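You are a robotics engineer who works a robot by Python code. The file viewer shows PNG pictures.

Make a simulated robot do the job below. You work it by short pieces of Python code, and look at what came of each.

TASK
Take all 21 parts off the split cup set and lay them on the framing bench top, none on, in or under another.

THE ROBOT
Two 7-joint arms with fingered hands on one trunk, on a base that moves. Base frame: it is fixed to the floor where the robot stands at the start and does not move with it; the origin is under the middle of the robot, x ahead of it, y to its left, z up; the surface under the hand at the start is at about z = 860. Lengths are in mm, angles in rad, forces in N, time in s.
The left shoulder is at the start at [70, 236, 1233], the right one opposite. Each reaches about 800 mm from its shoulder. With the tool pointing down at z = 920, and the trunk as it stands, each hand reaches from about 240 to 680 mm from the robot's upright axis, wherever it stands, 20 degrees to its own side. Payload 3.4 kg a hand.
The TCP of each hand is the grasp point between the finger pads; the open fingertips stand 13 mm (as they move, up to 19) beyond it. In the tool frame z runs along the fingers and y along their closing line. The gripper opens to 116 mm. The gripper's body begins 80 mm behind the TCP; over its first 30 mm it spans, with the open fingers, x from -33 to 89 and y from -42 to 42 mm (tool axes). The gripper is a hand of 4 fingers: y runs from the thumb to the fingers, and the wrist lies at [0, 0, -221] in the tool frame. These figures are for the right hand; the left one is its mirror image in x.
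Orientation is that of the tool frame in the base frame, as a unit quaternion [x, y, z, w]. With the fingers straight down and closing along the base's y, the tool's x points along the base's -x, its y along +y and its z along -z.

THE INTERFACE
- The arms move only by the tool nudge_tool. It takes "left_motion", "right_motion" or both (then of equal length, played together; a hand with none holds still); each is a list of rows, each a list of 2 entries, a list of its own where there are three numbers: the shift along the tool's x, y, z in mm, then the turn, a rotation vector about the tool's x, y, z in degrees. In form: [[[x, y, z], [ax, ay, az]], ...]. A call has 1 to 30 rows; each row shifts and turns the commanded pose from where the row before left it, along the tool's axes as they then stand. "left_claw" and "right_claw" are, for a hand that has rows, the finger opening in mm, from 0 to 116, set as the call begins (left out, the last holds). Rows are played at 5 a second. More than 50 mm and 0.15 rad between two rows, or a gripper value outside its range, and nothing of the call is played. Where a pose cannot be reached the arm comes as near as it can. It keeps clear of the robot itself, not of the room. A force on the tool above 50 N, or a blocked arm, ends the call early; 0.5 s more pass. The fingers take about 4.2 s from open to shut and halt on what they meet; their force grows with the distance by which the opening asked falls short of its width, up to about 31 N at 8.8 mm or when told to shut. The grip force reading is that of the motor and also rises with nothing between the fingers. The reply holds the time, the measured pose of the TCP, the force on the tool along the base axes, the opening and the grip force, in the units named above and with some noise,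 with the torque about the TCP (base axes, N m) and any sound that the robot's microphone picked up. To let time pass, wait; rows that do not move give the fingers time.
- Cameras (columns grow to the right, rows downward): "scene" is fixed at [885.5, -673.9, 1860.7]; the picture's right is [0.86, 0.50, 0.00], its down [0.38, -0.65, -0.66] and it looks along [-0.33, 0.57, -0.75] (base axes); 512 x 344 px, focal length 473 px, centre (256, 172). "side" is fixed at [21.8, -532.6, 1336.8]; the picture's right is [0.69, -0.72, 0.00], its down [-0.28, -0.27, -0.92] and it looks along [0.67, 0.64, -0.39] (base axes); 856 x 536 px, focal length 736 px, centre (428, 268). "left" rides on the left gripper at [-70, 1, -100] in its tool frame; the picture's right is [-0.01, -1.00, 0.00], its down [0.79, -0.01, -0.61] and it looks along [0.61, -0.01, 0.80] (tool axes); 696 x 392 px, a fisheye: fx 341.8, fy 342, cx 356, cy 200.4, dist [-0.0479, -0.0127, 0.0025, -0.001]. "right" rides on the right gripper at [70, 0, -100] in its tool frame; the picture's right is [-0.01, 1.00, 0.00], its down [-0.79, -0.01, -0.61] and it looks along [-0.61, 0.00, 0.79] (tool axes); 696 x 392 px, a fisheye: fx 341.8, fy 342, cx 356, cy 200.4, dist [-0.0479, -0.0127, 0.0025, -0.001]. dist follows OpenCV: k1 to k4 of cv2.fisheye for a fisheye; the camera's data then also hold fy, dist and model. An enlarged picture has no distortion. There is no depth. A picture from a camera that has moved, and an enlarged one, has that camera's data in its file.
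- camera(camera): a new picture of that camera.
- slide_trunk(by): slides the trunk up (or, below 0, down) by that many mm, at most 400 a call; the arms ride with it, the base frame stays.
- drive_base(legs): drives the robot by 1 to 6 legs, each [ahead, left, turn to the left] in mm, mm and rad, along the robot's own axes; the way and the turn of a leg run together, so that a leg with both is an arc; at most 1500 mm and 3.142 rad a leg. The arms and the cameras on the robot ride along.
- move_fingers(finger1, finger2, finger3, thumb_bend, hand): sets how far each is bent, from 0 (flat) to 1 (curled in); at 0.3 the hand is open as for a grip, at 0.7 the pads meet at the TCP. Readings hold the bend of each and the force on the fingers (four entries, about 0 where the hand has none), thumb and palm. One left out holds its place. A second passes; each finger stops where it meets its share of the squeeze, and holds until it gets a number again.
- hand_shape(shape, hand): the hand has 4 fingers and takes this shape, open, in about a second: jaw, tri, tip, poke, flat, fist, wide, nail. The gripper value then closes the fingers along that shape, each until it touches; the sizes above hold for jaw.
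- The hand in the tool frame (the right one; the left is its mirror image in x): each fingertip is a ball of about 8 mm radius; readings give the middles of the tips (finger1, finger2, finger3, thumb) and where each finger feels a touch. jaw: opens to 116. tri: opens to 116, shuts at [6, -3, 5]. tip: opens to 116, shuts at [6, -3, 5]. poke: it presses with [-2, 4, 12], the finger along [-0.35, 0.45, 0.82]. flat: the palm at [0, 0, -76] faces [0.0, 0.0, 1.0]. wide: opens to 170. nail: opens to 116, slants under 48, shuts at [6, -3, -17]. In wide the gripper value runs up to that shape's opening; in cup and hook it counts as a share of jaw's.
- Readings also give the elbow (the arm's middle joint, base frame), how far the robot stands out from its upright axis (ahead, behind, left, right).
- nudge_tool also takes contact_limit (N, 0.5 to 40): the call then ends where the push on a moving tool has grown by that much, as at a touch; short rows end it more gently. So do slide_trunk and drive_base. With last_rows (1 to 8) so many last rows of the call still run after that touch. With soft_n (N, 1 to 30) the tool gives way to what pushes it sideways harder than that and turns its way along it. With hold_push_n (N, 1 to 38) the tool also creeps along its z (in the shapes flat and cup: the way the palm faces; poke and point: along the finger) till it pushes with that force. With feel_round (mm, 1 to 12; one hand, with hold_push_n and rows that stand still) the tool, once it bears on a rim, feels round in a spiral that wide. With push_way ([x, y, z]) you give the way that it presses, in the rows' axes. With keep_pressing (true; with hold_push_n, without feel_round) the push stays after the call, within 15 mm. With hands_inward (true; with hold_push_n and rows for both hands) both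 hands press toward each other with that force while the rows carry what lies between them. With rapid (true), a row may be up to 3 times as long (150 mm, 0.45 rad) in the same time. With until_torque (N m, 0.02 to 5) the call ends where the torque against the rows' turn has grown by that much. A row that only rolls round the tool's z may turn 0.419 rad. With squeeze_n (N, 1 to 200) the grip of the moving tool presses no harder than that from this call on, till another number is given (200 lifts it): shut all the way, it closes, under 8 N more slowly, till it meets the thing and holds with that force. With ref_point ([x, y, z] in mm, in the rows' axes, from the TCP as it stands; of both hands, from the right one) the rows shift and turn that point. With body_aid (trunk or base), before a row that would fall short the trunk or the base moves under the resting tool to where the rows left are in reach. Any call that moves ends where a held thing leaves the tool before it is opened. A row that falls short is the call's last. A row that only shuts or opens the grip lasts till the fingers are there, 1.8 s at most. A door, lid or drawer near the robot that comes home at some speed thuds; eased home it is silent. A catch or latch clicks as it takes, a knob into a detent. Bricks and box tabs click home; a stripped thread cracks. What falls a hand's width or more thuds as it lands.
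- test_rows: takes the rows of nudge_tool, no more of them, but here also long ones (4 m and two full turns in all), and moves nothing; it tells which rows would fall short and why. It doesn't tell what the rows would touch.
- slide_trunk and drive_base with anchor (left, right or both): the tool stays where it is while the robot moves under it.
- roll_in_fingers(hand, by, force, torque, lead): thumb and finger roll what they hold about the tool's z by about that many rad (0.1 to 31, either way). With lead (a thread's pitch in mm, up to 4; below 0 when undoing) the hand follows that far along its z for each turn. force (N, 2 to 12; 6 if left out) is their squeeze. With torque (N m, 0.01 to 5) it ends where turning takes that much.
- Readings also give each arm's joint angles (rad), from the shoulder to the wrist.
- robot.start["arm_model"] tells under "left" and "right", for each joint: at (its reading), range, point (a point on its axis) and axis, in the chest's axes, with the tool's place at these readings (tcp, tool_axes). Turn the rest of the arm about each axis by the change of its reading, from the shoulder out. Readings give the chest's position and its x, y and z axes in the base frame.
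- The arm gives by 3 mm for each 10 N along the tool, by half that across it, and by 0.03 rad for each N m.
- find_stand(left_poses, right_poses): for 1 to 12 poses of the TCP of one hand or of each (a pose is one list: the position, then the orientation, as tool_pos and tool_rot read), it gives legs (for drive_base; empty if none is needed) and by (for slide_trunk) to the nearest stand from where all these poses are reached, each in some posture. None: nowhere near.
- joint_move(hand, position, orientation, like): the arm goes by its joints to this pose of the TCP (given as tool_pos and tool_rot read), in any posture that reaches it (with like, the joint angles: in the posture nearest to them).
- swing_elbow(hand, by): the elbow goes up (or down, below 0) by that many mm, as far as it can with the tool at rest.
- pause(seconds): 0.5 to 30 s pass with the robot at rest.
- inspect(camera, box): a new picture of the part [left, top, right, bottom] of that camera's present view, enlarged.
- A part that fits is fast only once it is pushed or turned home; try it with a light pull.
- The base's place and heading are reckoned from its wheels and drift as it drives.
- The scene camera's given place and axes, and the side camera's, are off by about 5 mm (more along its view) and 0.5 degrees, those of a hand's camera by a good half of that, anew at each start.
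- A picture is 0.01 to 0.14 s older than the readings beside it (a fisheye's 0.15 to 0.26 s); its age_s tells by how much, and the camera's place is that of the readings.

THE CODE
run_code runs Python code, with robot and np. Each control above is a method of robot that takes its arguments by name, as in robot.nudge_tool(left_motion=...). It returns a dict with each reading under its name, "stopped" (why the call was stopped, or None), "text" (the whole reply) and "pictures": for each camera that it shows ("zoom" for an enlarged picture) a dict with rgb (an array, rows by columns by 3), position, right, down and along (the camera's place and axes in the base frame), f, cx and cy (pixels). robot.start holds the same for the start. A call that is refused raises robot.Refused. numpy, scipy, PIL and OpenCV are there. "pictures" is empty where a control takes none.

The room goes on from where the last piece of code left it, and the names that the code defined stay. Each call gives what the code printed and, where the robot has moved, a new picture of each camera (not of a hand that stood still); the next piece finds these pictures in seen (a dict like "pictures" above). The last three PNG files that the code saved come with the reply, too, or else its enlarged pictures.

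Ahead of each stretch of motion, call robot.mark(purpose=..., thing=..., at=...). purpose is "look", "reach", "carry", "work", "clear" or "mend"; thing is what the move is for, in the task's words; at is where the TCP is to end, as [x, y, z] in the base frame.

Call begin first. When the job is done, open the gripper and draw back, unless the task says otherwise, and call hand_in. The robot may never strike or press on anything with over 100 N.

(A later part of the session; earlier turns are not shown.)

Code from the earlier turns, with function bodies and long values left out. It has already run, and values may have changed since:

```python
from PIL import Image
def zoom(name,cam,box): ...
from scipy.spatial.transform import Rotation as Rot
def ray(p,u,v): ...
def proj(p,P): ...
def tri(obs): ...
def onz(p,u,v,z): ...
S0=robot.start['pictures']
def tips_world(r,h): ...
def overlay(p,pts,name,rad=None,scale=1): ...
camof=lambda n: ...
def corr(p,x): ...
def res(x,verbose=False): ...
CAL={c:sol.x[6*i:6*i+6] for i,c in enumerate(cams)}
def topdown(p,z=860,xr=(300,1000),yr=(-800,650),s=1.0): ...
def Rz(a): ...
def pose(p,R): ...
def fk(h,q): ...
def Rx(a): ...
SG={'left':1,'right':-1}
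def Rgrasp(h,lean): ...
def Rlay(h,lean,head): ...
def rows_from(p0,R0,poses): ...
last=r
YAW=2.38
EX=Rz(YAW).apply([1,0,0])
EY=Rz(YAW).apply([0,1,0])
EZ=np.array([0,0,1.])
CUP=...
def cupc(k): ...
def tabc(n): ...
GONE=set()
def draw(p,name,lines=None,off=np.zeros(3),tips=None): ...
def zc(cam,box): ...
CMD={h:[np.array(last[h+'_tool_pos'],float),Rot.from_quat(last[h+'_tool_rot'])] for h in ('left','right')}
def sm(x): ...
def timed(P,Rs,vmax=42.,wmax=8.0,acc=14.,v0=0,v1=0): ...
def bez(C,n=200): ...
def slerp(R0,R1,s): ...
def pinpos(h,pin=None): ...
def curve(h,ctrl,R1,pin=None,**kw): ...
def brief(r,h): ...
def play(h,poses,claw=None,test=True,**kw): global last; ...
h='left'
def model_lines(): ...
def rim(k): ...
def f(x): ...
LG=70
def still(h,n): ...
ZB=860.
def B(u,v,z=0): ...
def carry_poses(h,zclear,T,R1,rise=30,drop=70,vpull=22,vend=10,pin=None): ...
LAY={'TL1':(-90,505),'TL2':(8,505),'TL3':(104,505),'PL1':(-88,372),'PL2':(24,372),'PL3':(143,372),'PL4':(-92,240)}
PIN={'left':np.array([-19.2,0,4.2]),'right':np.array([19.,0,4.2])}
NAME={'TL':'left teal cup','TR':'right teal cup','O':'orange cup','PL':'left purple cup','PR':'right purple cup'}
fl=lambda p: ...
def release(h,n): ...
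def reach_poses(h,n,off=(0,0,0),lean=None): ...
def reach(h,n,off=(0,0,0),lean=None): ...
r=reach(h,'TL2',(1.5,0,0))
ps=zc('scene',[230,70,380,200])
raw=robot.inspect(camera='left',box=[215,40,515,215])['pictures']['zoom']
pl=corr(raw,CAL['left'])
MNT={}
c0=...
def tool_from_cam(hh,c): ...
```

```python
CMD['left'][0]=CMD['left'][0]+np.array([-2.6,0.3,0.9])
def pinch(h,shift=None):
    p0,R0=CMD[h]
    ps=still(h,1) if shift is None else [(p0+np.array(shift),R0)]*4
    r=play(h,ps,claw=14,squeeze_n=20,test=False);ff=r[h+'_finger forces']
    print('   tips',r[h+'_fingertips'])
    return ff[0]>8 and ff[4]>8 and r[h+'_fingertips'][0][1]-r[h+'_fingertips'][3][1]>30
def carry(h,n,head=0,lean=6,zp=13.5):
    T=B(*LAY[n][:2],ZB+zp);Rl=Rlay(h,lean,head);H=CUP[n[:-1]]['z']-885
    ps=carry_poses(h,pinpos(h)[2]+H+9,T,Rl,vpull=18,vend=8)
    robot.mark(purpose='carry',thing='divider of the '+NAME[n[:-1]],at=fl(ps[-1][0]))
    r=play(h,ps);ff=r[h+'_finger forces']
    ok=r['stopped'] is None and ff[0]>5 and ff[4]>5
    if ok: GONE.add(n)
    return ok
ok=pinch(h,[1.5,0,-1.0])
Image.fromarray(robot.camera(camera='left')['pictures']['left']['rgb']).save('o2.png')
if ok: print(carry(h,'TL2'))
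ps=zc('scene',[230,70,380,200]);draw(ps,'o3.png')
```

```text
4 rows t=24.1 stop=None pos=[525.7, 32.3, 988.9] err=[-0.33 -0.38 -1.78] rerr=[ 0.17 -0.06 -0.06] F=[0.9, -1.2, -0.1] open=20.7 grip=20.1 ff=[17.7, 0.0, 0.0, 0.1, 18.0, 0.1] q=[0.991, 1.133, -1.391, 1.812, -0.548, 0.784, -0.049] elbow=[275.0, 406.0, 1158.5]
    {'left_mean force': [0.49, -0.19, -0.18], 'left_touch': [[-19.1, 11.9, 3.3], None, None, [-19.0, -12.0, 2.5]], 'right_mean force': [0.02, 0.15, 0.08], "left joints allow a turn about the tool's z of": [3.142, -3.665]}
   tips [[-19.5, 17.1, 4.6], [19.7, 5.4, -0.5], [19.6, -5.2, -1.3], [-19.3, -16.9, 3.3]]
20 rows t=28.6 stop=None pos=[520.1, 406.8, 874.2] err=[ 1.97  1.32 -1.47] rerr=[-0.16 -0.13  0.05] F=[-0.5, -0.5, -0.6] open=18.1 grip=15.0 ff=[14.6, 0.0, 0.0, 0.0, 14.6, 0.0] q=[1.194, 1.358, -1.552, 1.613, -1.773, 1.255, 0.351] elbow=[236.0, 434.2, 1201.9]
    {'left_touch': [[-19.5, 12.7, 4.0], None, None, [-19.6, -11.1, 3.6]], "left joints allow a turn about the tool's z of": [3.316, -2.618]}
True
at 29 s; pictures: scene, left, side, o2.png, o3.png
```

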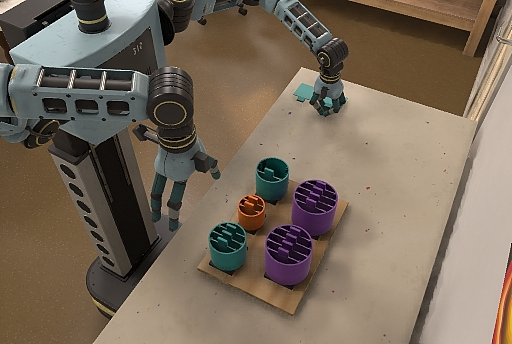

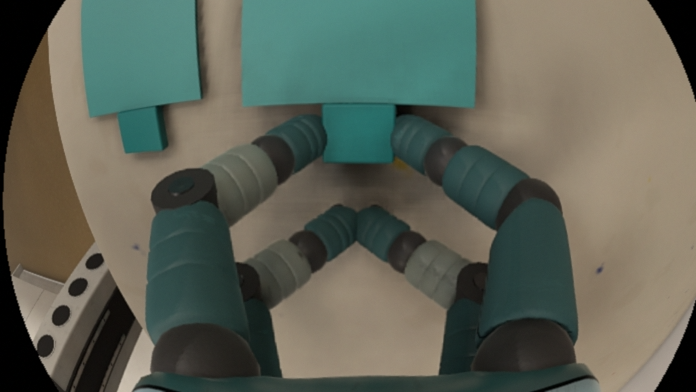

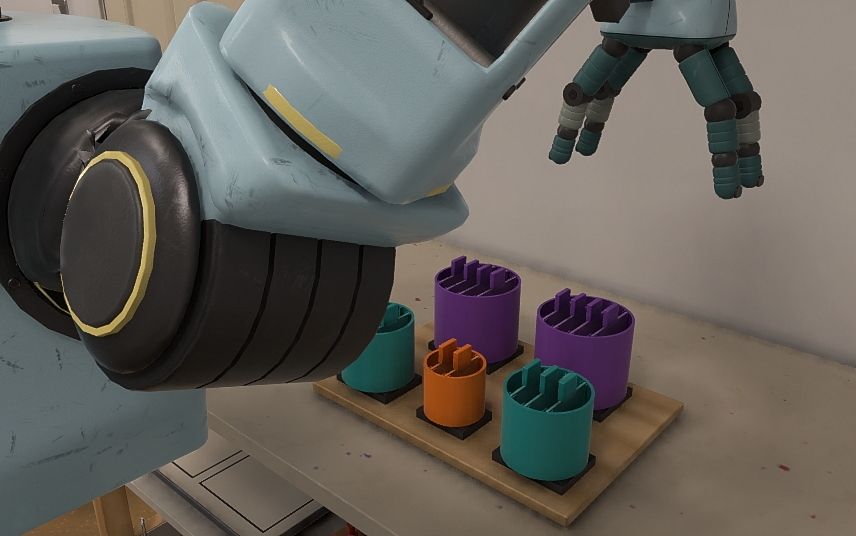

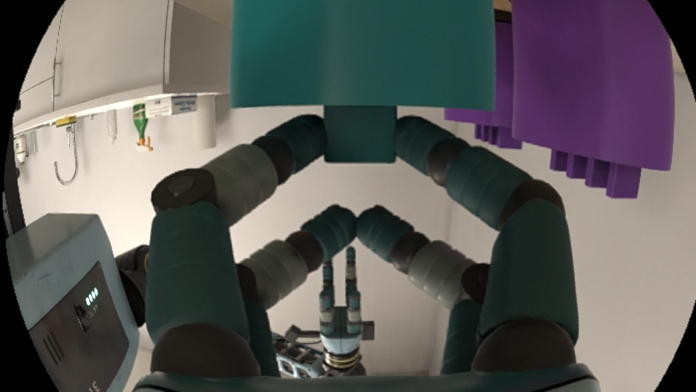

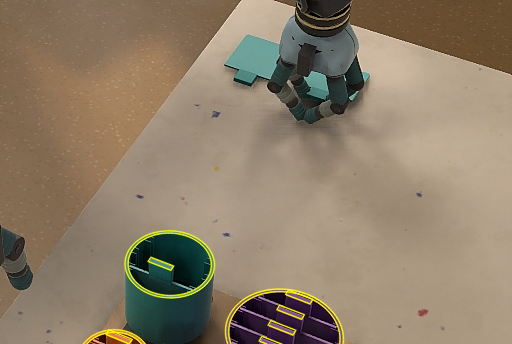

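```python
CMD['left'][0]=CMD['left'][0]+np.array([1.3,0.,-0.9])
robot.mark(purpose='clear',thing='divider of the left teal cup',at=fl(CMD[h][0]+2*EZ))
p0,R0=CMD[h]
r=play(h,[(p0+EZ*z,R0) for z in (1,1.5,2,2.5)],claw=42,test=False)
def carry(h,n,head=0,lean=5,zp=15):
    T=B(*LAY[n][:2],ZB+zp);Rl=Rlay(h,lean,head);H=CUP[n[:-1]]['z']-885
    ps=carry_poses(h,pinpos(h)[2]+H+9,T,Rl,vpull=18,vend=8)
    robot.mark(purpose='carry',thing='divider of the '+NAME[n[:-1]],at=fl(ps[-1][0]))
    r=play(h,ps);ff=r[h+'_finger forces']
    ok=r['stopped'] is None and ff[0]>5 and ff[4]>5
    if ok: GONE.add(n)
    return ok
def reach_poses(h,n,off=(0,0,0),lean=None):
    G=tabc(n)+1.5*EZ+np.array(off);R1=Rgrasp(h,LG if lean is None else lean);p=pinpos(h);out=EY*SG[h]
    C=bez([p,p+EZ*75,(p+G)/2*[1,1,0]+EZ*(G[2]+25)+out*25,G+out*45+EZ*40,G],240)
    L=np.r_[0,np.cumsum(np.linalg.norm(np.diff(C,axis=0),axis=1))];s=np.clip((L-5)/(L[-1]-25),0,1);s=0.6*s+0.4*sm(s)
    Rs=slerp(CMD[h][1],R1,s)
    return timed(C-Rs.apply(PIN[h]),Rs,vmax=np.clip(3+0.75*(L[-1]-L),0,42.))
def look(h):
    p=zc(h,[200,40,520,215]);draw(p,'o1.png',tips=tips_world(last,h))
r=reach(h,'TL3');look(h)
```

```text
4 rows t=29.8 stop=None pos=[519.0, 405.9, 876.4] err=[-0.43  0.42 -0.87] rerr=[-0.16 -0.29  0.04] F=[-0.2, 0.5, 0.1] open=42.4 grip=0.0 ff=[0.1, 0.0, 0.1, 0.0, 0.0, 0.1] q=[1.196, 1.363, -1.548, 1.618, -1.773, 1.258, 0.351] elbow=[233.8, 434.3, 1201.3]
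    {"left joints allow a turn about the tool's z of": [3.316, -2.618]}
16 rows t=33.5 stop=None pos=[525.9, 12.6, 992.3] err=[-0.56  0.2   1.52] rerr=[0.1  0.19 0.16] F=[0.1, -0.4, -0.4] open=42.5 grip=0.0 ff=[0.0, 0.1, 0.0, 0.0, 0.0, 0.0] q=[0.995, 1.096, -1.395, 1.829, -0.581, 0.737, -0.003] elbow=[280.2, 401.1, 1154.8]
    {"left joints allow a turn about the tool's z of": [3.316, -3.665]}
pinch-tab [-0.63  0.26  3.03]
at 33 s; pictures: scene, left, side, o1.png
```

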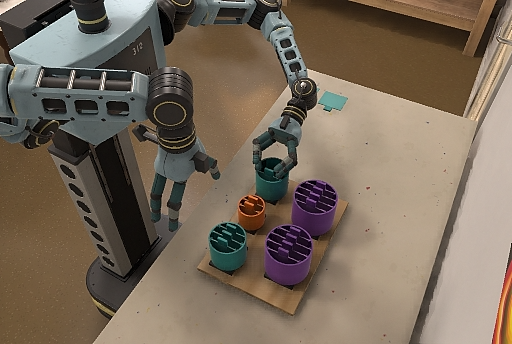

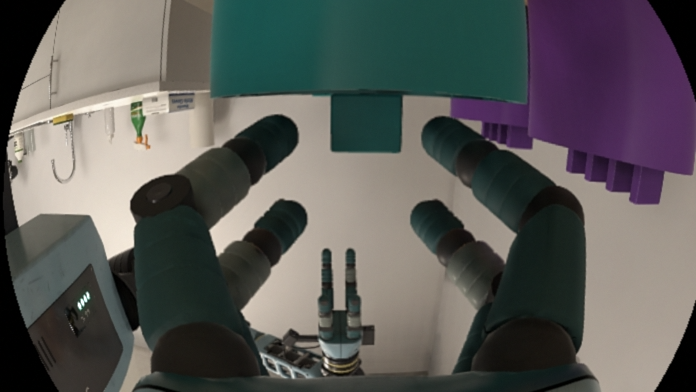

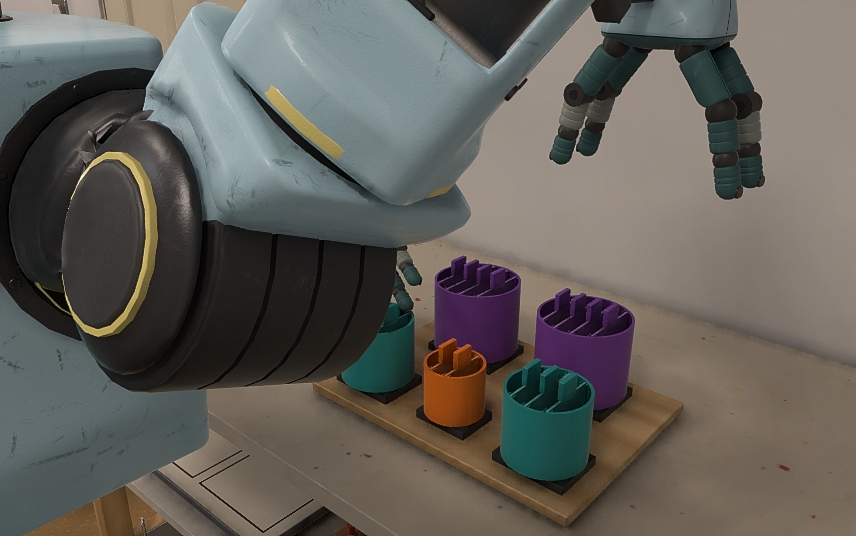

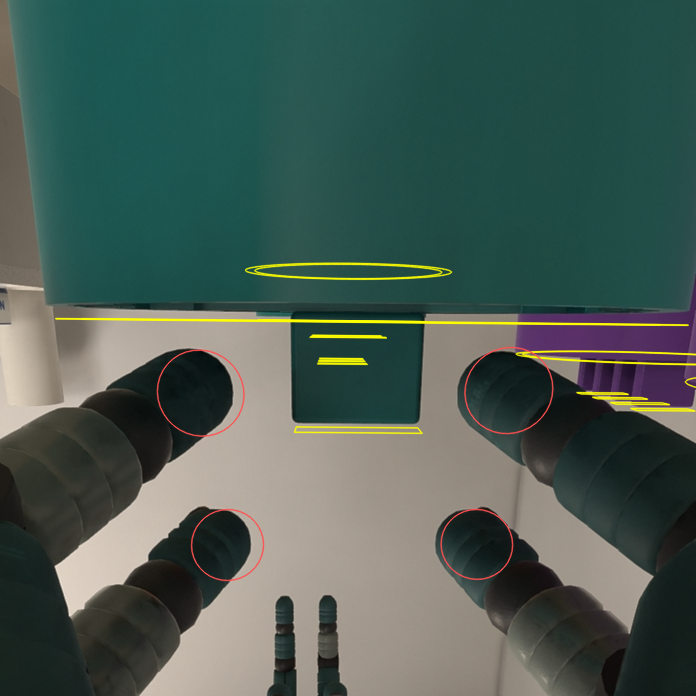

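```python
ok=pinch(h)
Image.fromarray(robot.camera(camera='left')['pictures']['left']['rgb']).save('o2.png')
if ok: print(carry(h,'TL3'))
```

```text
1 rows t=34.8 stop=None pos=[526.1, 12.4, 992.2] err=[-0.36 -0.    1.42] rerr=[-0.12  0.06  0.25] F=[0.5, 0.0, -0.4] open=20.7 grip=19.9 ff=[18.0, 0.0, 0.0, 0.0, 18.4, 0.0] q=[0.995, 1.094, -1.395, 1.829, -0.581, 0.737, -0.003] elbow=[280.2, 401.1, 1154.8]
    {'left_mean force': [0.29, -0.21, 0.12], 'left_touch': [[-18.0, 11.9, 3.1], None, None, [-19.1, -12.6, 2.7]], 'right_mean force': [-0.01, 0.02, -0.21], "left joints allow a turn about the tool's z of": [3.316, -3.665]}
   tips [[-19.7, 16.4, 3.7], [19.5, 6.5, 0.6], [18.4, -4.1, 0.0], [-18.6, -17.0, 3.1]]
20 rows t=39.3 stop=None pos=[613.7, 410.2, 879.2] err=[-0.35  0.69  1.69] rerr=[-0.22 -0.03  0.13] F=[0.3, -0.2, 0.7] open=20.7 grip=19.8 ff=[18.1, 0.0, 0.1, 0.1, 18.1, 0.0] q=[1.335, 1.009, -1.648, 1.091, -1.644, 1.276, 0.157] elbow=[320.3, 387.8, 1193.9]
    {'left_touch': [[-19.4, 11.7, 3.4], None, None, [-18.6, -12.4, 3.4]], "left joints allow a turn about the tool's z of": [3.142, -2.793]}
True
at 39 s; pictures: scene, left, side, o2.png
```

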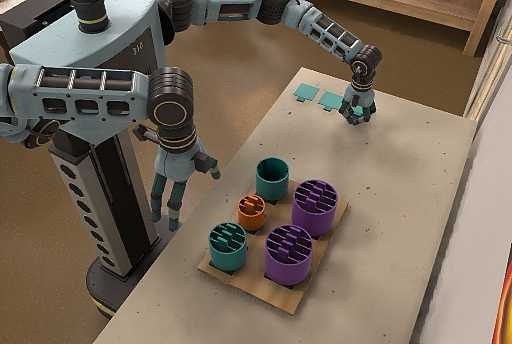

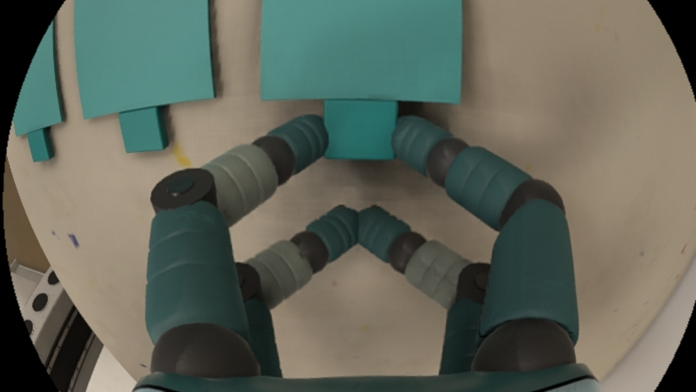

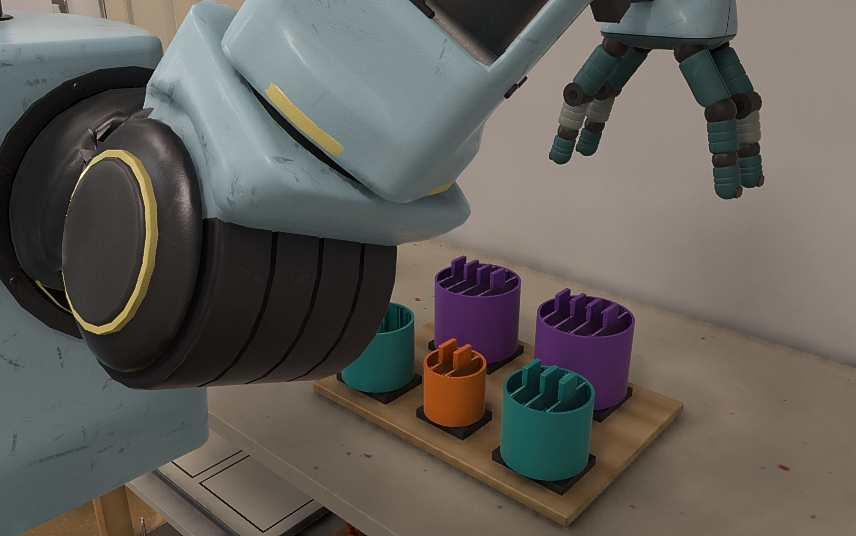

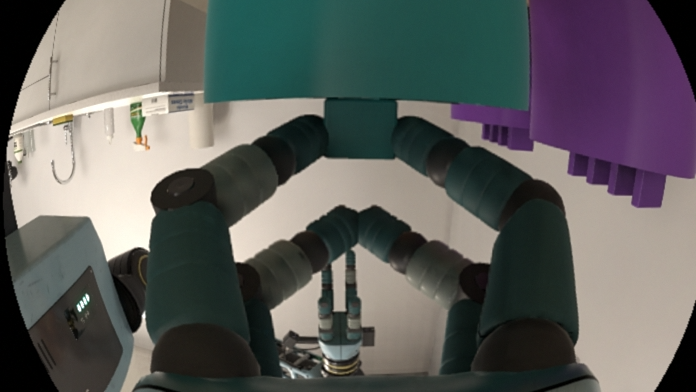

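```python
def hand_pts(h,op=42):
    m=-SG[h];P=[];y=op/2+8
    for sx in(-19,19):
        for sy in(-1,1):
            P+=[(sx,sy*y,4.5,8),(sx,sy*(y*.7+22),-15,9),(sx,sy*(y*.25+42),-40,12),(sx,sy*36,-70,13)]
    P+=[(m*72,0,-100,18),(m*85,0,-120,16),(m*45,0,-115,10),(0,0,-105,40),(0,50,-105,14),(0,0,-165,34),(0,0,-221,45)]
    return np.array(P,float)
OBST={}
def clearance(h,ps,extra=None,skip=(),op=42,i0=0):
    P=hand_pts(h,op)
    if extra is not None:P=np.vstack([P,extra])
    obs={k:(cupc(k),CUP[k]['R']) for k in CUP if k not in GONE};obs.update(OBST)
    for k,c in CUP.items():
        for i in range(1,c['n']+1):
            if k+str(i) not in GONE: obs[k+str(i)]=(tabc(k+str(i))+10*EZ,6)
    out={}
    dense=[]
    for (a,Ra),(b,Rb) in zip(ps[i0:-1],ps[i0+1:]):
        for s in (0,.25,.5,.75,1): dense.append((a+(b-a)*s,slerp(Ra,Rb,[s])[0]))
    W=np.array([p+R.apply(P[:,:3]) for p,R in dense])
    for k,(c,Rr) in obs.items():
        if k in skip: continue
        dr=np.linalg.norm(W[...,:2]-c[:2],axis=-1)-Rr;dz=W[...,2]-c[2]
        d=np.where((dr>0)&(dz>0),np.hypot(dr,dz),np.maximum(dr,dz))-P[:,3]
        if d.min()<30: out[k]=(round(float(d.min()),1),tuple(int(x) for x in np.unravel_index(d.argmin(),d.shape)))
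    return out
def plate_pts(h,n):
    k=n[:-1];H=CUP[k]['z']-887;o=abs((tabc(n)-cupc(k))@EY);w=np.sqrt((CUP[k]['R']-3)**2-o*o)
    W=np.array([tabc(n)-10*EZ-EZ*H*b+EX*w*a for a in(-1,-.5,0,.5,1) for b in (0,.5,1)])
    return np.c_[CMD[h][1].inv().apply(W-CMD[h][0]),np.full(len(W),1.5)]
def carry(h,n,head=0,lean=5,zp=14.5,**kw):
    T=B(*LAY[n][:2],ZB+zp);Rl=Rlay(h,lean,head);H=CUP[n[:-1]]['z']-885
    ps=carry_poses(h,pinpos(h)[2]+H+9,T,Rl,vpull=18,vend=8,**kw)
    i0=[i for i,(p,R) in enumerate(ps) if np.linalg.norm((p-CMD[h][0])[:2])>1][0]
    c=clearance(h,ps,plate_pts(h,n),skip=(n,),op=24,i0=i0);print('clear',c)
    if c and min(v[0] for v in c.values())<4: raise RuntimeError('too near')
    robot.mark(purpose='carry',thing='divider of the '+NAME[n[:-1]],at=fl(ps[-1][0]))
    r=play(h,ps);ff=r[h+'_finger forces']
    ok=r['stopped'] is None and ff[0]>5 and ff[4]>5
    if ok: GONE.add(n)
    return ok
def reach(h,n,off=(0,0,0),lean=None,ps=None,**kw):
    if ps is None: ps=reach_poses(h,n,off,lean)
    c=clearance(h,ps);print('clear',c)
    if c and min(v[0] for v in c.values())<2.5: raise RuntimeError('too near')
    robot.mark(purpose='reach',thing='divider of the '+NAME[n[:-1]],at=fl(ps[-1][0]))
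    r=play(h,ps,**kw);print('pinch-tab',Rz(-YAW).apply(np.array(r[h+'_tool_pos'])+Rot.from_quat(r[h+'_tool_rot']).apply(PIN[h])-tabc(n)))
    return r
release(h,'TL3');r=reach(h,'PL1');look(h)
```

```text
1 rows t=40.7 stop=None pos=[613.8, 410.2, 879.0] err=[-0.25  0.69  1.49] rerr=[-0.21 -0.19  0.05] F=[0.3, -0.3, 0.1] open=41.6 grip=0.1 ff=[0.1, 0.0, 0.0, 0.1, 0.0, 0.0] q=[1.333, 1.009, -1.648, 1.091, -1.644, 1.274, 0.157] elbow=[320.3, 387.8, 1193.9]
    {'left_mean force': [-0.01, -0.18, -0.19], 'right_mean force': [-0.12, -0.04, 0.16], "left joints allow a turn about the tool's z of": [3.142, -2.793]}
clear {'PL': (3.6, (74, 0)), 'PL1': (15.0, (73, 0)), 'PL2': (21.0, (74, 4))}
16 rows t=44.4 stop=None pos=[659.2, 28.6, 1006.2] err=[-1.13  0.63  1.02] rerr=[ 0.11 -0.39  0.17] F=[-0.7, -1.4, 0.2] open=42.3 grip=0.0 ff=[0.1, 0.0, 0.1, 0.0, 0.0, 0.0] q=[1.091, 0.702, -1.239, 1.127, -0.653, 1.11, 0.0] elbow=[360.2, 327.2, 1136.5]
    {"left joints allow a turn about the tool's z of": [3.142, -3.491]}
pinch-tab [-0.98  0.71  2.53]
at 44 s; pictures: scene, left, side, o1.png
```

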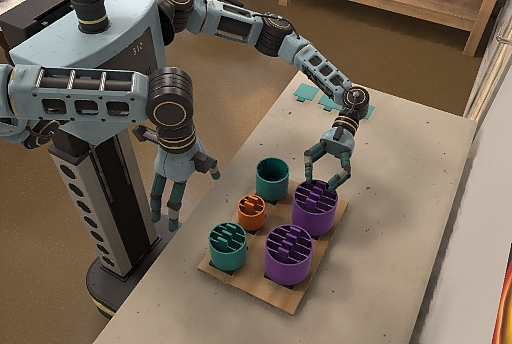

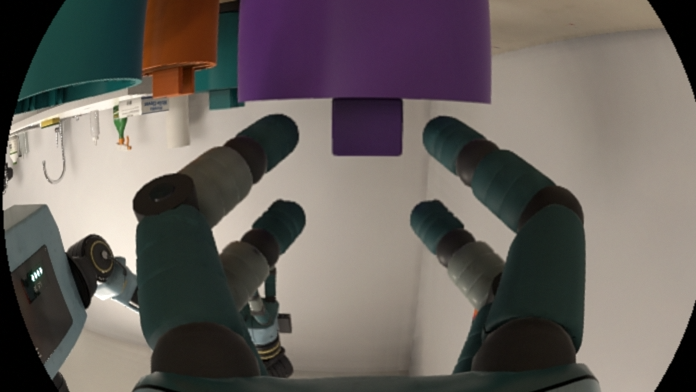

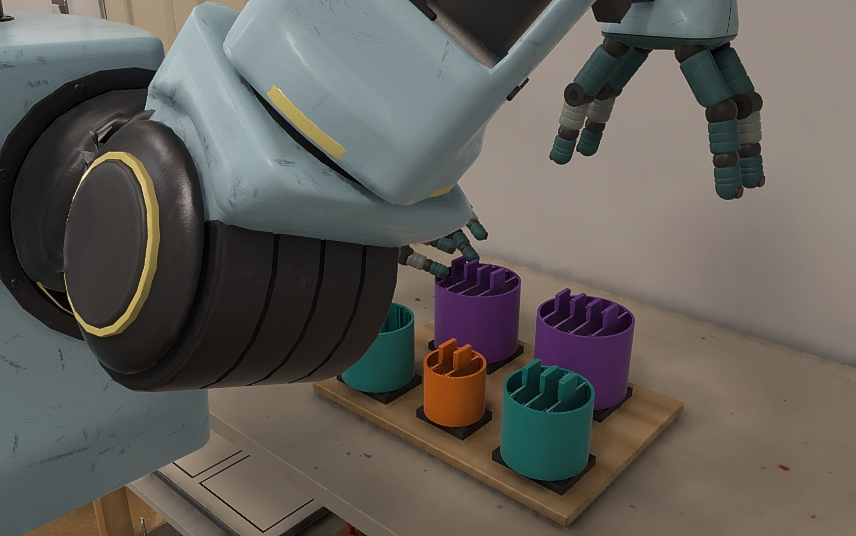

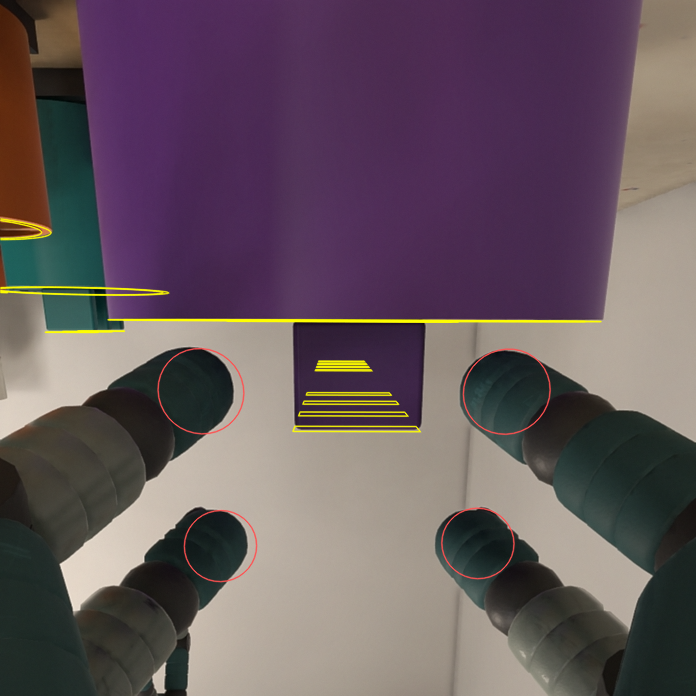

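```python
ok=pinch(h,[1.5,0,0])
Image.fromarray(robot.camera(camera='left')['pictures']['left']['rgb']).save('o2.png')
if ok: print(carry(h,'PL1'))
```

```text
4 rows t=45.7 stop=None pos=[661.8, 27.0, 1005.9] err=[-0.03 -0.97  0.72] rerr=[ 0.11 -0.26  0.08] F=[0.8, -0.4, 0.1] open=17.6 grip=14.7 ff=[16.4, 0.0, 0.1, 0.1, 16.3, 0.1] q=[1.093, 0.693, -1.239, 1.117, -0.653, 1.114, 0.0] elbow=[361.1, 323.9, 1139.7]
    {'left_mean force': [-0.34, 0.25, 0.23], 'left_touch': [[-18.6, 12.6, 3.6], None, None, [-18.2, -12.1, 4.4]], 'right_mean force': [0.03, -0.27, 0.1], "left joints allow a turn about the tool's z of": [3.142, -3.491]}
   tips [[-19.1, 17.3, 3.9], [18.6, 5.4, 0.1], [18.8, -5.2, -0.4], [-17.5, -16.8, 4.6]]
clear {'PL': (19.6, (1, 34))}
20 rows t=50.4 stop=None pos=[426.1, 269.7, 876.4] err=[-1.64  1.05 -0.61] rerr=[-0.05 -0.18 -0.2 ] F=[0.4, -0.5, 0.2] open=16.5 grip=8.1 ff=[8.4, 0.0, 0.0, 0.0, 8.3, 0.1] q=[1.133, 1.45, -1.6, 2.211, -1.965, 1.299, 0.878] elbow=[207.3, 437.2, 1206.0]
    {'left_touch': [[-18.9, 11.8, 5.1], None, None, [-18.5, -12.1, 4.7]], "left joints allow a turn about the tool's z of": [3.84, -2.094]}
True
at 50 s; pictures: scene, left, side, o2.png
```

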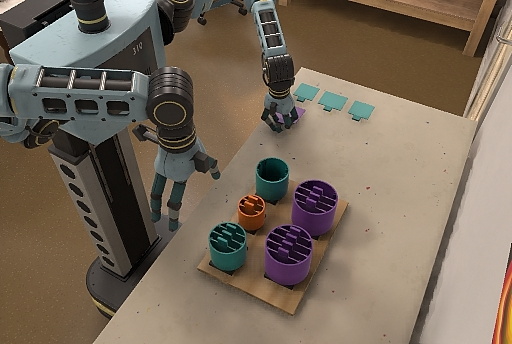

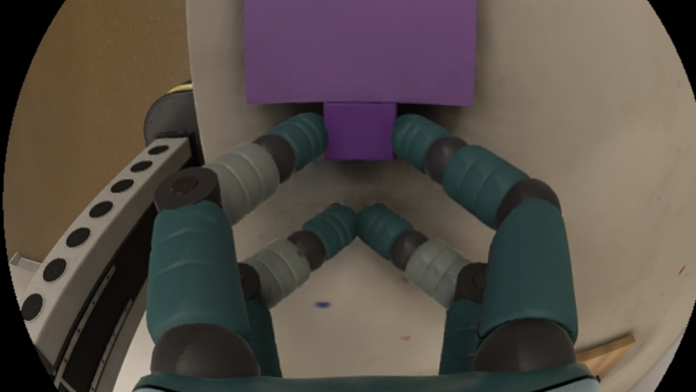

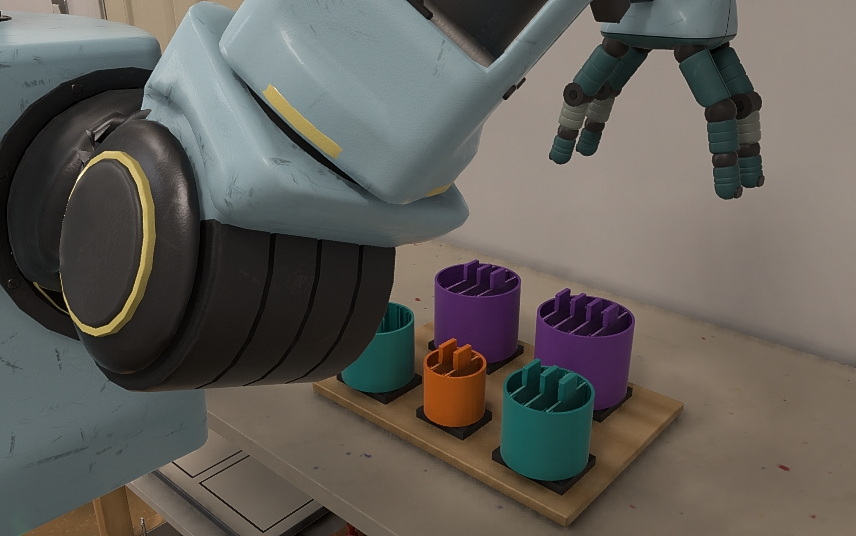

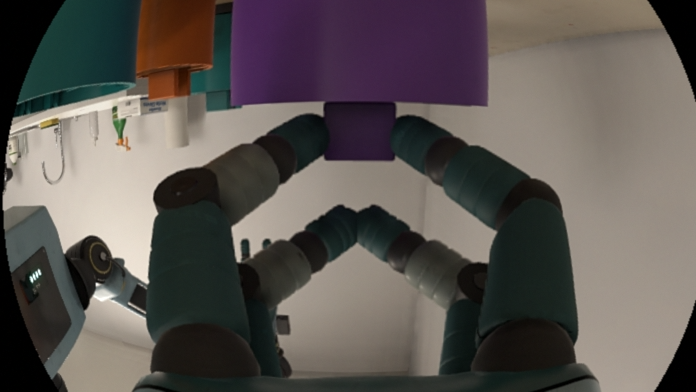

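```python
def pinch(h,shift=None):
    p0,R0=CMD[h]
    ps=still(h,1) if shift is None else [(p0+np.array(shift),R0)]*4
    r=play(h,ps,claw=0,squeeze_n=18,test=False);ff=r[h+'_finger forces']
    print('   tips',r[h+'_fingertips'])
    Image.fromarray(robot.camera(camera=h)['pictures'][h]['rgb']).save('o2.png')
    return ff[0]>8 and ff[4]>8 and r[h+'_fingertips'][0][1]-r[h+'_fingertips'][3][1]>30
release(h,'PL1');r=reach(h,'PL2',(1.5,0,0));look(h)
```

```text
1 rows t=51.5 stop=None pos=[426.1, 269.6, 876.4] err=[-1.64  0.95 -0.61] rerr=[-0.21 -0.18 -0.28] F=[0.0, 0.4, 0.2] open=42.0 grip=0.0 ff=[0.0, 0.1, 0.1, 0.0, 0.0, 0.0] q=[1.133, 1.45, -1.6, 2.213, -1.965, 1.299, 0.878] elbow=[207.3, 437.2, 1206.0]
    {'left_mean force': [0.04, 0.01, 0.15], 'right_mean force': [-0.01, 0.03, 0.15], "left joints allow a turn about the tool's z of": [3.84, -2.094]}
clear {'PL': (3.6, (69, 0)), 'PL2': (13.5, (69, 4)), 'PL3': (19.8, (69, 4))}
15 rows t=55.0 stop=None pos=[662.0, 6.9, 1005.8] err=[-0.66 -1.09  0.62] rerr=[-0.07 -0.21  0.14] F=[0.0, 0.0, -0.8] open=42.3 grip=0.2 ff=[0.0, 0.0, 0.0, 0.1, 0.0, 0.0] q=[1.108, 0.656, -1.264, 1.119, -0.648, 1.075, 0.012] elbow=[369.6, 319.7, 1139.3]
    {"left joints allow a turn about the tool's z of": [3.142, -3.491]}
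pinch-tab [ 0.86 -1.15  2.12]
at 55 s; pictures: scene, left, side, o1.png
```

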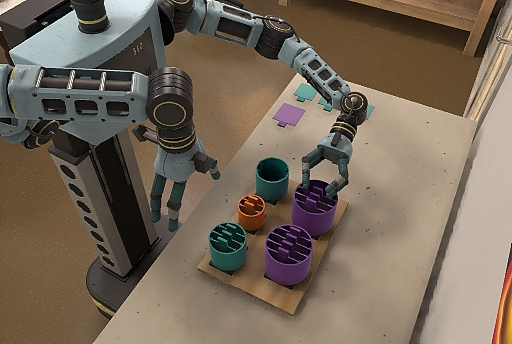

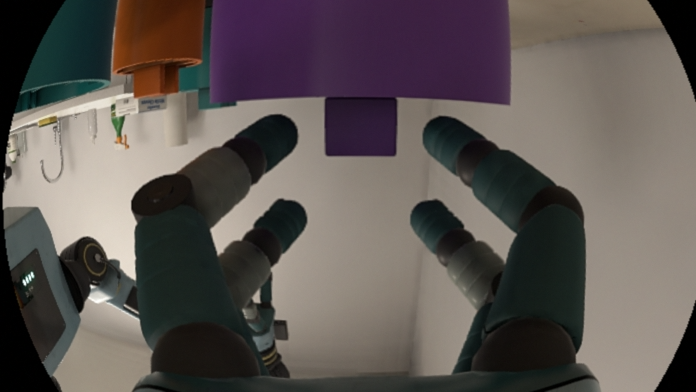

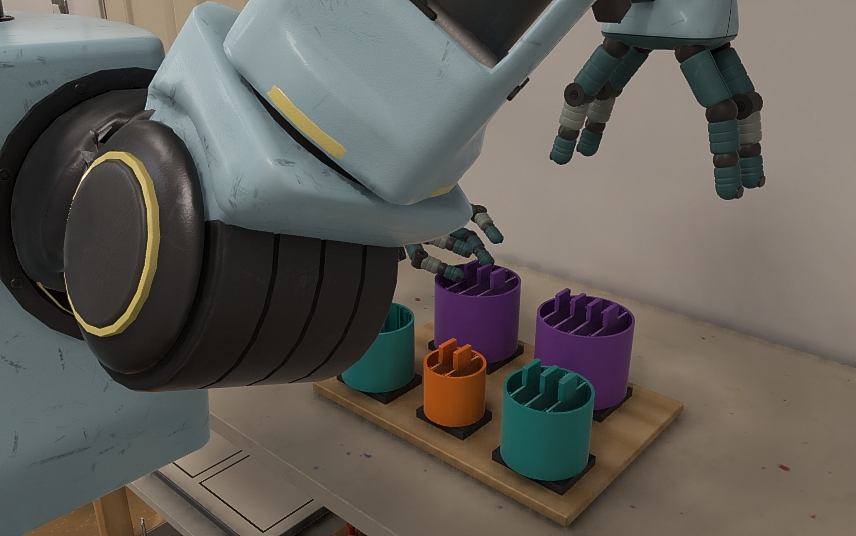

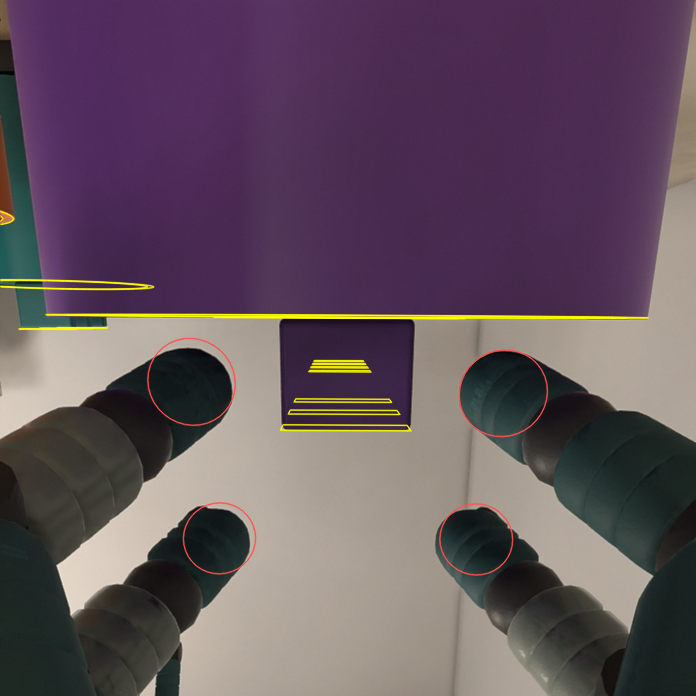

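```python
def snap(h,name='o3.png'): Image.fromarray(robot.camera(camera=h)['pictures'][h]['rgb']).save(name)
if pinch(h) and carry(h,'PL2'):
    release(h,'PL2');snap(h);r=reach(h,'PL3',(1.5,0.3,0));look(h)
```

```text
1 rows t=57.3 stop=None pos=[661.8, 6.9, 1005.5] err=[-0.86 -1.09  0.32] rerr=[-0.12 -0.13 -0.02] F=[-0.4, 0.5, 0.4] open=13.8 grip=18.4 ff=[15.7, 0.0, 0.0, 0.1, 15.8, 0.0] q=[1.107, 0.658, -1.265, 1.119, -0.648, 1.075, 0.012] elbow=[369.6, 319.7, 1139.3]
    {'left_mean force': [-0.11, -0.07, 0.03], 'left_touch': [[-19.8, 12.0, 4.3], None, None, [-18.0, -11.6, 4.1]], 'right_mean force': [-0.03, -0.11, -0.07], "left joints allow a turn about the tool's z of": [3.142, -3.491]}
   tips [[-18.6, 16.8, 3.6], [18.7, 4.6, 2.7], [19.0, -4.8, 3.4], [-17.9, -17.1, 4.4]]
clear {'PL': (17.6, (2, 34))}
20 rows t=61.9 stop=None pos=[539.0, 273.3, 878.3] err=[-0.64  0.    1.29] rerr=[-0.05 -0.2   0.21] F=[0.5, -0.5, 0.1] open=13.8 grip=18.2 ff=[16.5, 0.0, 0.0, 0.1, 16.5, 0.1] q=[1.417, 1.131, -1.791, 1.758, -1.782, 1.285, 0.728] elbow=[293.6, 404.3, 1203.1]
    {'left_touch': [[-19.5, 12.7, 3.6], None, None, [-18.2, -11.8, 4.9]], "left joints allow a turn about the tool's z of": [3.665, -2.269]}
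1 rows t=63.1 stop=None pos=[538.9, 273.3, 878.2] err=[-0.74  0.    1.19] rerr=[-0.21 -0.2   0.21] F=[-0.4, 0.0, 0.2] open=43.3 grip=0.0 ff=[0.0, 0.0, 0.0, 0.1, 0.0, 0.1] q=[1.415, 1.131, -1.791, 1.758, -1.782, 1.285, 0.728] elbow=[293.6, 404.3, 1203.1]
    {'left_mean force': [0.11, 0.07, 0.15], 'right_mean force': [-0.38, 0.0, 0.03], "left joints allow a turn about the tool's z of": [3.665, -2.269]}
clear {'PL': (3.6, (69, 0)), 'PL3': (13.5, (69, 4)), 'PL4': (19.9, (69, 4))}
15 rows t=66.6 stop=None pos=[664.5, -11.1, 1006.4] err=[1.01 0.59 1.22] rerr=[-0.01 -0.01  0.  ] F=[-0.7, 0.2, 0.8] open=43.3 grip=0.1 ff=[0.1, 0.1, 0.0, 0.1, 0.0, 0.0] q=[1.131, 0.623, -1.299, 1.114, -0.639, 1.044, 0.024] elbow=[376.7, 307.2, 1138.6]
    {"left joints allow a turn about the tool's z of": [3.142, -3.491]}
pinch-tab [2.55 0.78 2.72]
at 67 s; pictures: scene, left, side, o2.png, o3.png, o1.png
```

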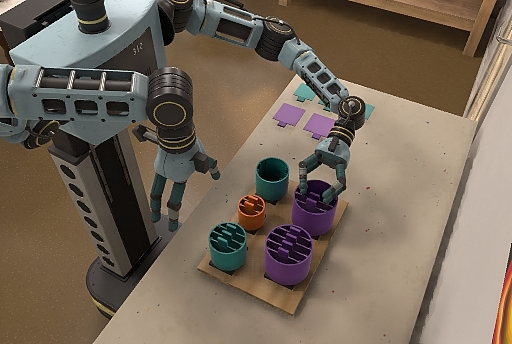

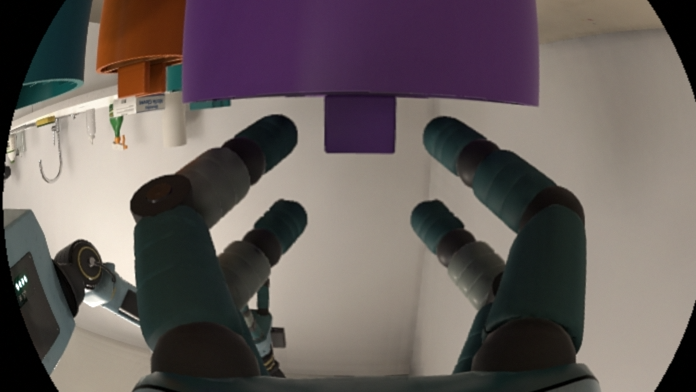

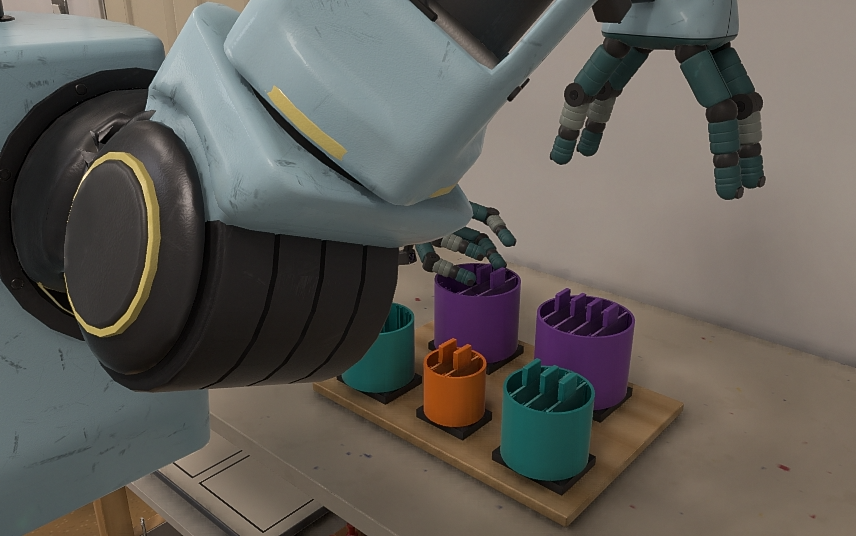

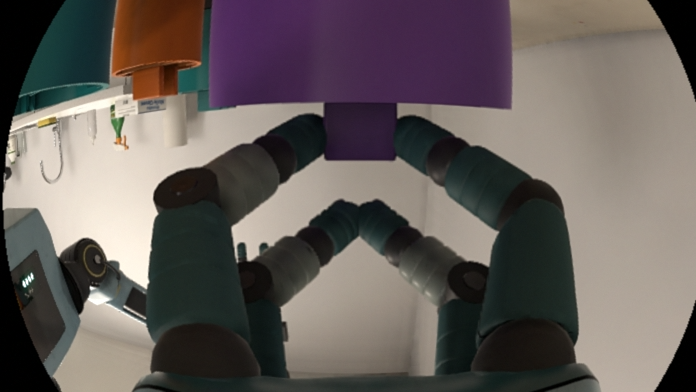

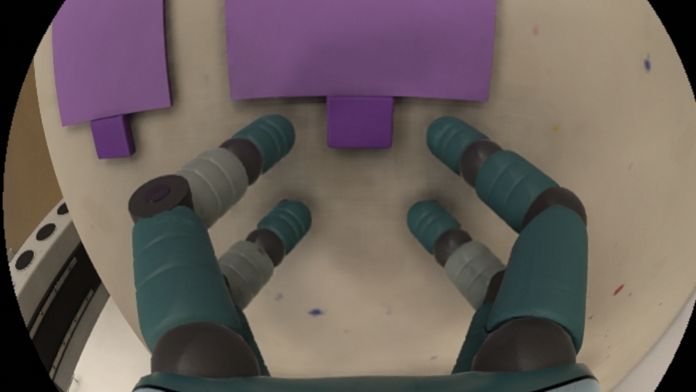

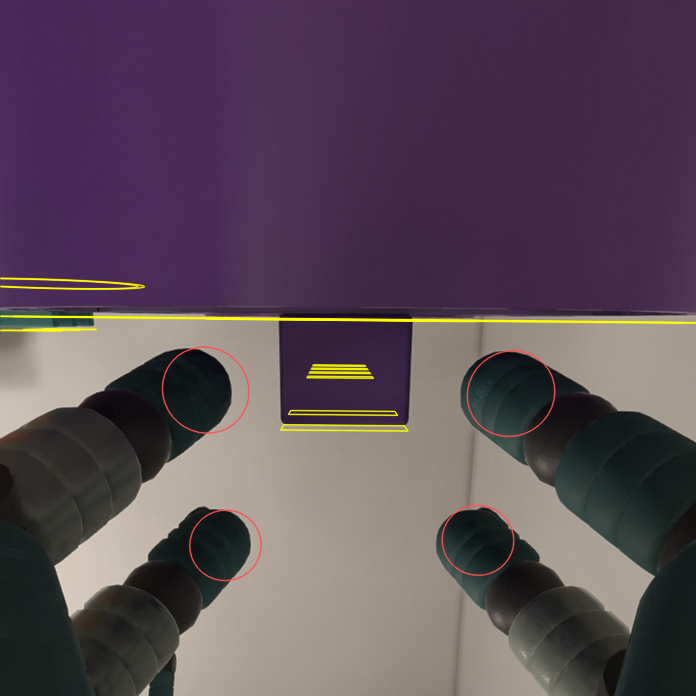

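```python
if pinch(h) and carry(h,'PL3'):
    release(h,'PL3');snap(h);r=reach(h,'PL4',(1.3,0.3,0))
```

```text
1 rows t=69.2 stop=None pos=[664.6, -11.2, 1006.3] err=[1.11 0.49 1.12] rerr=[-0.01 -0.01  0.  ] F=[0.0, -0.9, 0.4] open=11.4 grip=18.4 ff=[17.3, 0.0, 0.0, 0.0, 17.3, 0.0] q=[1.131, 0.623, -1.299, 1.114, -0.639, 1.044, 0.024] elbow=[376.7, 307.2, 1138.6]
    {'left_mean force': [0.01, 0.02, 0.07], 'left_touch': [[-19.0, 11.7, 5.8], None, None, [-17.0, -12.1, 4.4]], 'right_mean force': [-0.1, 0.04, 0.1], "left joints allow a turn about the tool's z of": [3.142, -3.491]}
   tips [[-18.4, 17.0, 5.7], [19.0, 5.6, 3.9], [19.7, -3.6, 3.9], [-18.2, -17.6, 4.6]]
clear {'PL': (16.1, (4, 31))}
20 rows t=73.8 stop=None pos=[657.8, 277.6, 878.4] err=[-0.74 -0.64  1.39] rerr=[-0.05 -0.35 -0.04] F=[0.7, -0.3, 0.3] open=11.5 grip=18.4 ff=[18.1, 0.0, 0.1, 0.0, 18.2, 0.0] q=[1.461, 0.721, -1.855, 1.073, -1.557, 1.246, 0.422] elbow=[379.6, 331.5, 1202.0]
    {'left_touch': [[-19.3, 12.1, 4.7], None, None, [-18.4, -11.8, 4.3]], "left joints allow a turn about the tool's z of": [3.316, -2.618]}
1 rows t=75.1 stop=None pos=[657.8, 277.6, 878.3] err=[-0.74 -0.64  1.29] rerr=[-0.21 -0.35  0.04] F=[0.1, -0.2, 0.0] open=41.6 grip=0.1 ff=[0.1, 0.0, 0.0, 0.0, 0.1, 0.0] q=[1.461, 0.721, -1.855, 1.075, -1.557, 1.246, 0.424] elbow=[379.6, 331.5, 1202.0]
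    {'left_mean force': [-0.02, -0.08, 0.02], 'right_mean force': [-0.13, 0.21, -0.07], "left joints allow a turn about the tool's z of": [3.316, -2.618]}
clear {'PL': (3.6, (69, 0)), 'PL4': (13.7, (69, 4))}
15 rows t=78.7 stop=None pos=[663.2, -32.1, 1007.0] err=[-0.92 -0.42  1.82] rerr=[-0.07 -0.17 -0.08] F=[0.1, 0.0, 0.0] open=41.6 grip=0.1 ff=[0.1, 0.0, 0.0, 0.0, 0.1, 0.0] q=[1.141, 0.588, -1.319, 1.117, -0.637, 1.004, 0.037] elbow=[379.1, 300.8, 1138.2]
    {"left joints allow a turn about the tool's z of": [3.142, -3.491]}
pinch-tab [ 0.43 -0.17  3.32]
at 79 s; pictures: scene, left, side, o2.png, o3.png
```

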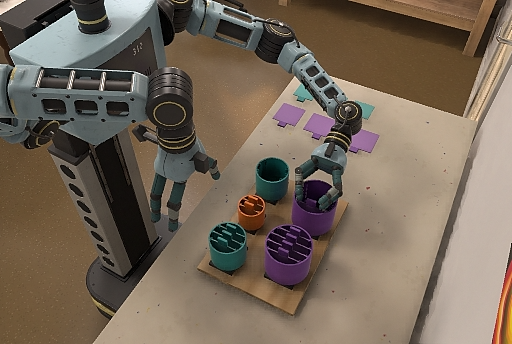

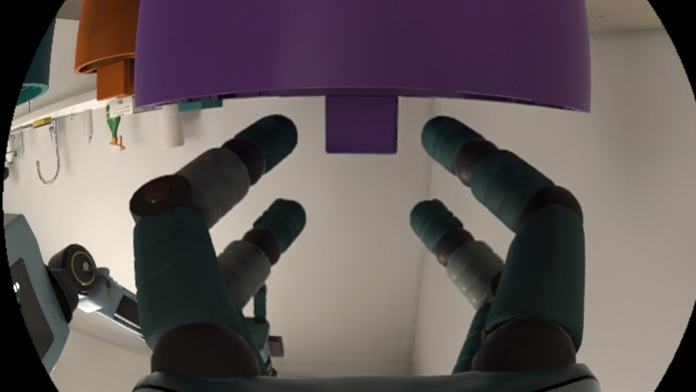

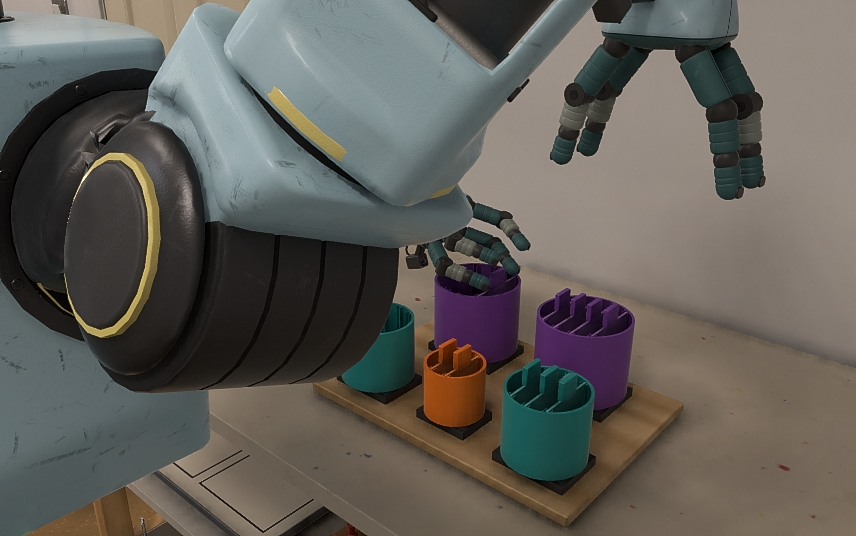

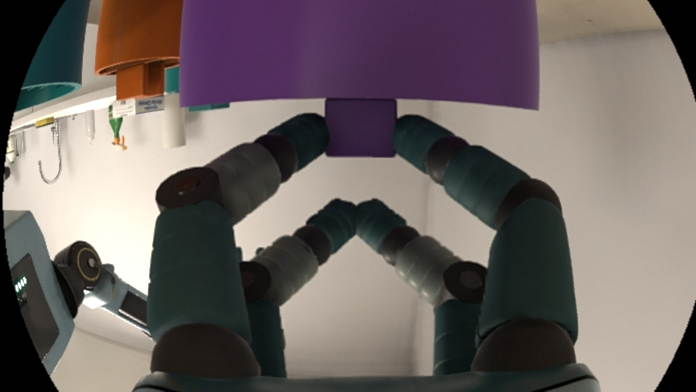

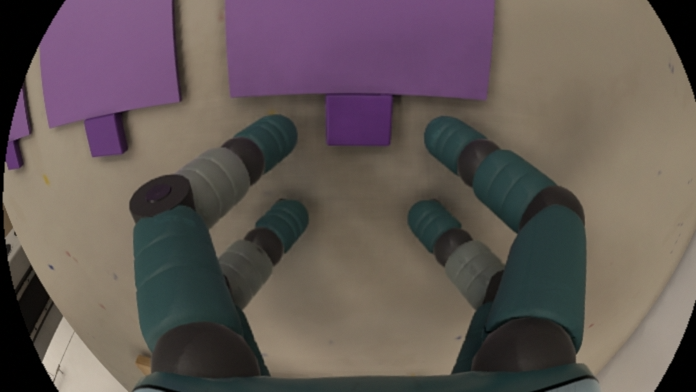

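```python
LAY['PL4']=(-86,243)
if pinch(h) and carry(h,'PL4',drop=130):
    release(h,'PL4')
pc=corr(robot.camera(camera='scene')['pictures']['scene'],CAL['scene'])
pz=zc('scene',[200,50,480,260])
Image.fromarray(topdown(pz,862,xr=(320,800),yr=(-100,620),s=1.6)).save('t1.png')
```

```text
1 rows t=80.5 stop=None pos=[663.3, -32.2, 1006.7] err=[-0.82 -0.52  1.52] rerr=[-0.08 -0.04 -0.18] F=[0.6, 0.3, 0.1] open=13.5 grip=17.9 ff=[14.6, 0.0, 0.0, 0.0, 15.1, 0.0] q=[1.141, 0.588, -1.319, 1.117, -0.639, 1.004, 0.037] elbow=[379.1, 300.8, 1138.2]
    {'left_mean force': [0.27, -0.14, 0.11], 'left_touch': [[-19.4, 13.8, 3.6], None, None, [-18.5, -10.7, 4.4]], 'right_mean force': [-0.03, -0.04, 0.0], "left joints allow a turn about the tool's z of": [3.142, -3.491]}
   tips [[-19.1, 19.2, 4.1], [19.6, 5.1, 3.2], [19.5, -5.4, 3.4], [-19.0, -15.2, 3.6]]
clear {'TL': (19.3, (13, 25)), 'PL': (13.0, (8, 37))}
20 rows t=85.0 stop=None pos=[434.5, 139.2, 879.0] err=[-0.59 -0.64  1.99] rerr=[-0.05 -0.18 -0.12] F=[-0.3, 0.5, 0.4] open=13.5 grip=18.0 ff=[16.8, 0.0, 0.0, 0.0, 16.7, 0.0] q=[1.482, 0.997, -1.951, 2.208, -1.922, 1.321, 1.326] elbow=[325.0, 387.4, 1209.2]
    {'left_touch': [[-19.1, 14.2, 4.4], None, None, [-17.6, -9.7, 4.6]], "left joints allow a turn about the tool's z of": [4.363, -1.745]}
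1 rows t=86.1 stop=None pos=[434.4, 139.4, 878.9] err=[-0.69 -0.44  1.89] rerr=[-0.05 -0.18 -0.12] F=[1.6, -0.2, -0.1] open=43.1 grip=0.0 ff=[0.0, 0.1, 0.1, 0.1, 0.0, 0.0] q=[1.482, 0.997, -1.951, 2.21, -1.923, 1.321, 1.326] elbow=[324.7, 386.3, 1205.2]
    {'left_mean force': [0.16, 0.13, -0.08], 'right_mean force': [-0.16, -0.03, 0.01], "left joints allow a turn about the tool's z of": [4.363, -1.745]}
at 86 s; pictures: scene, left, side, o2.png, t1.png
```

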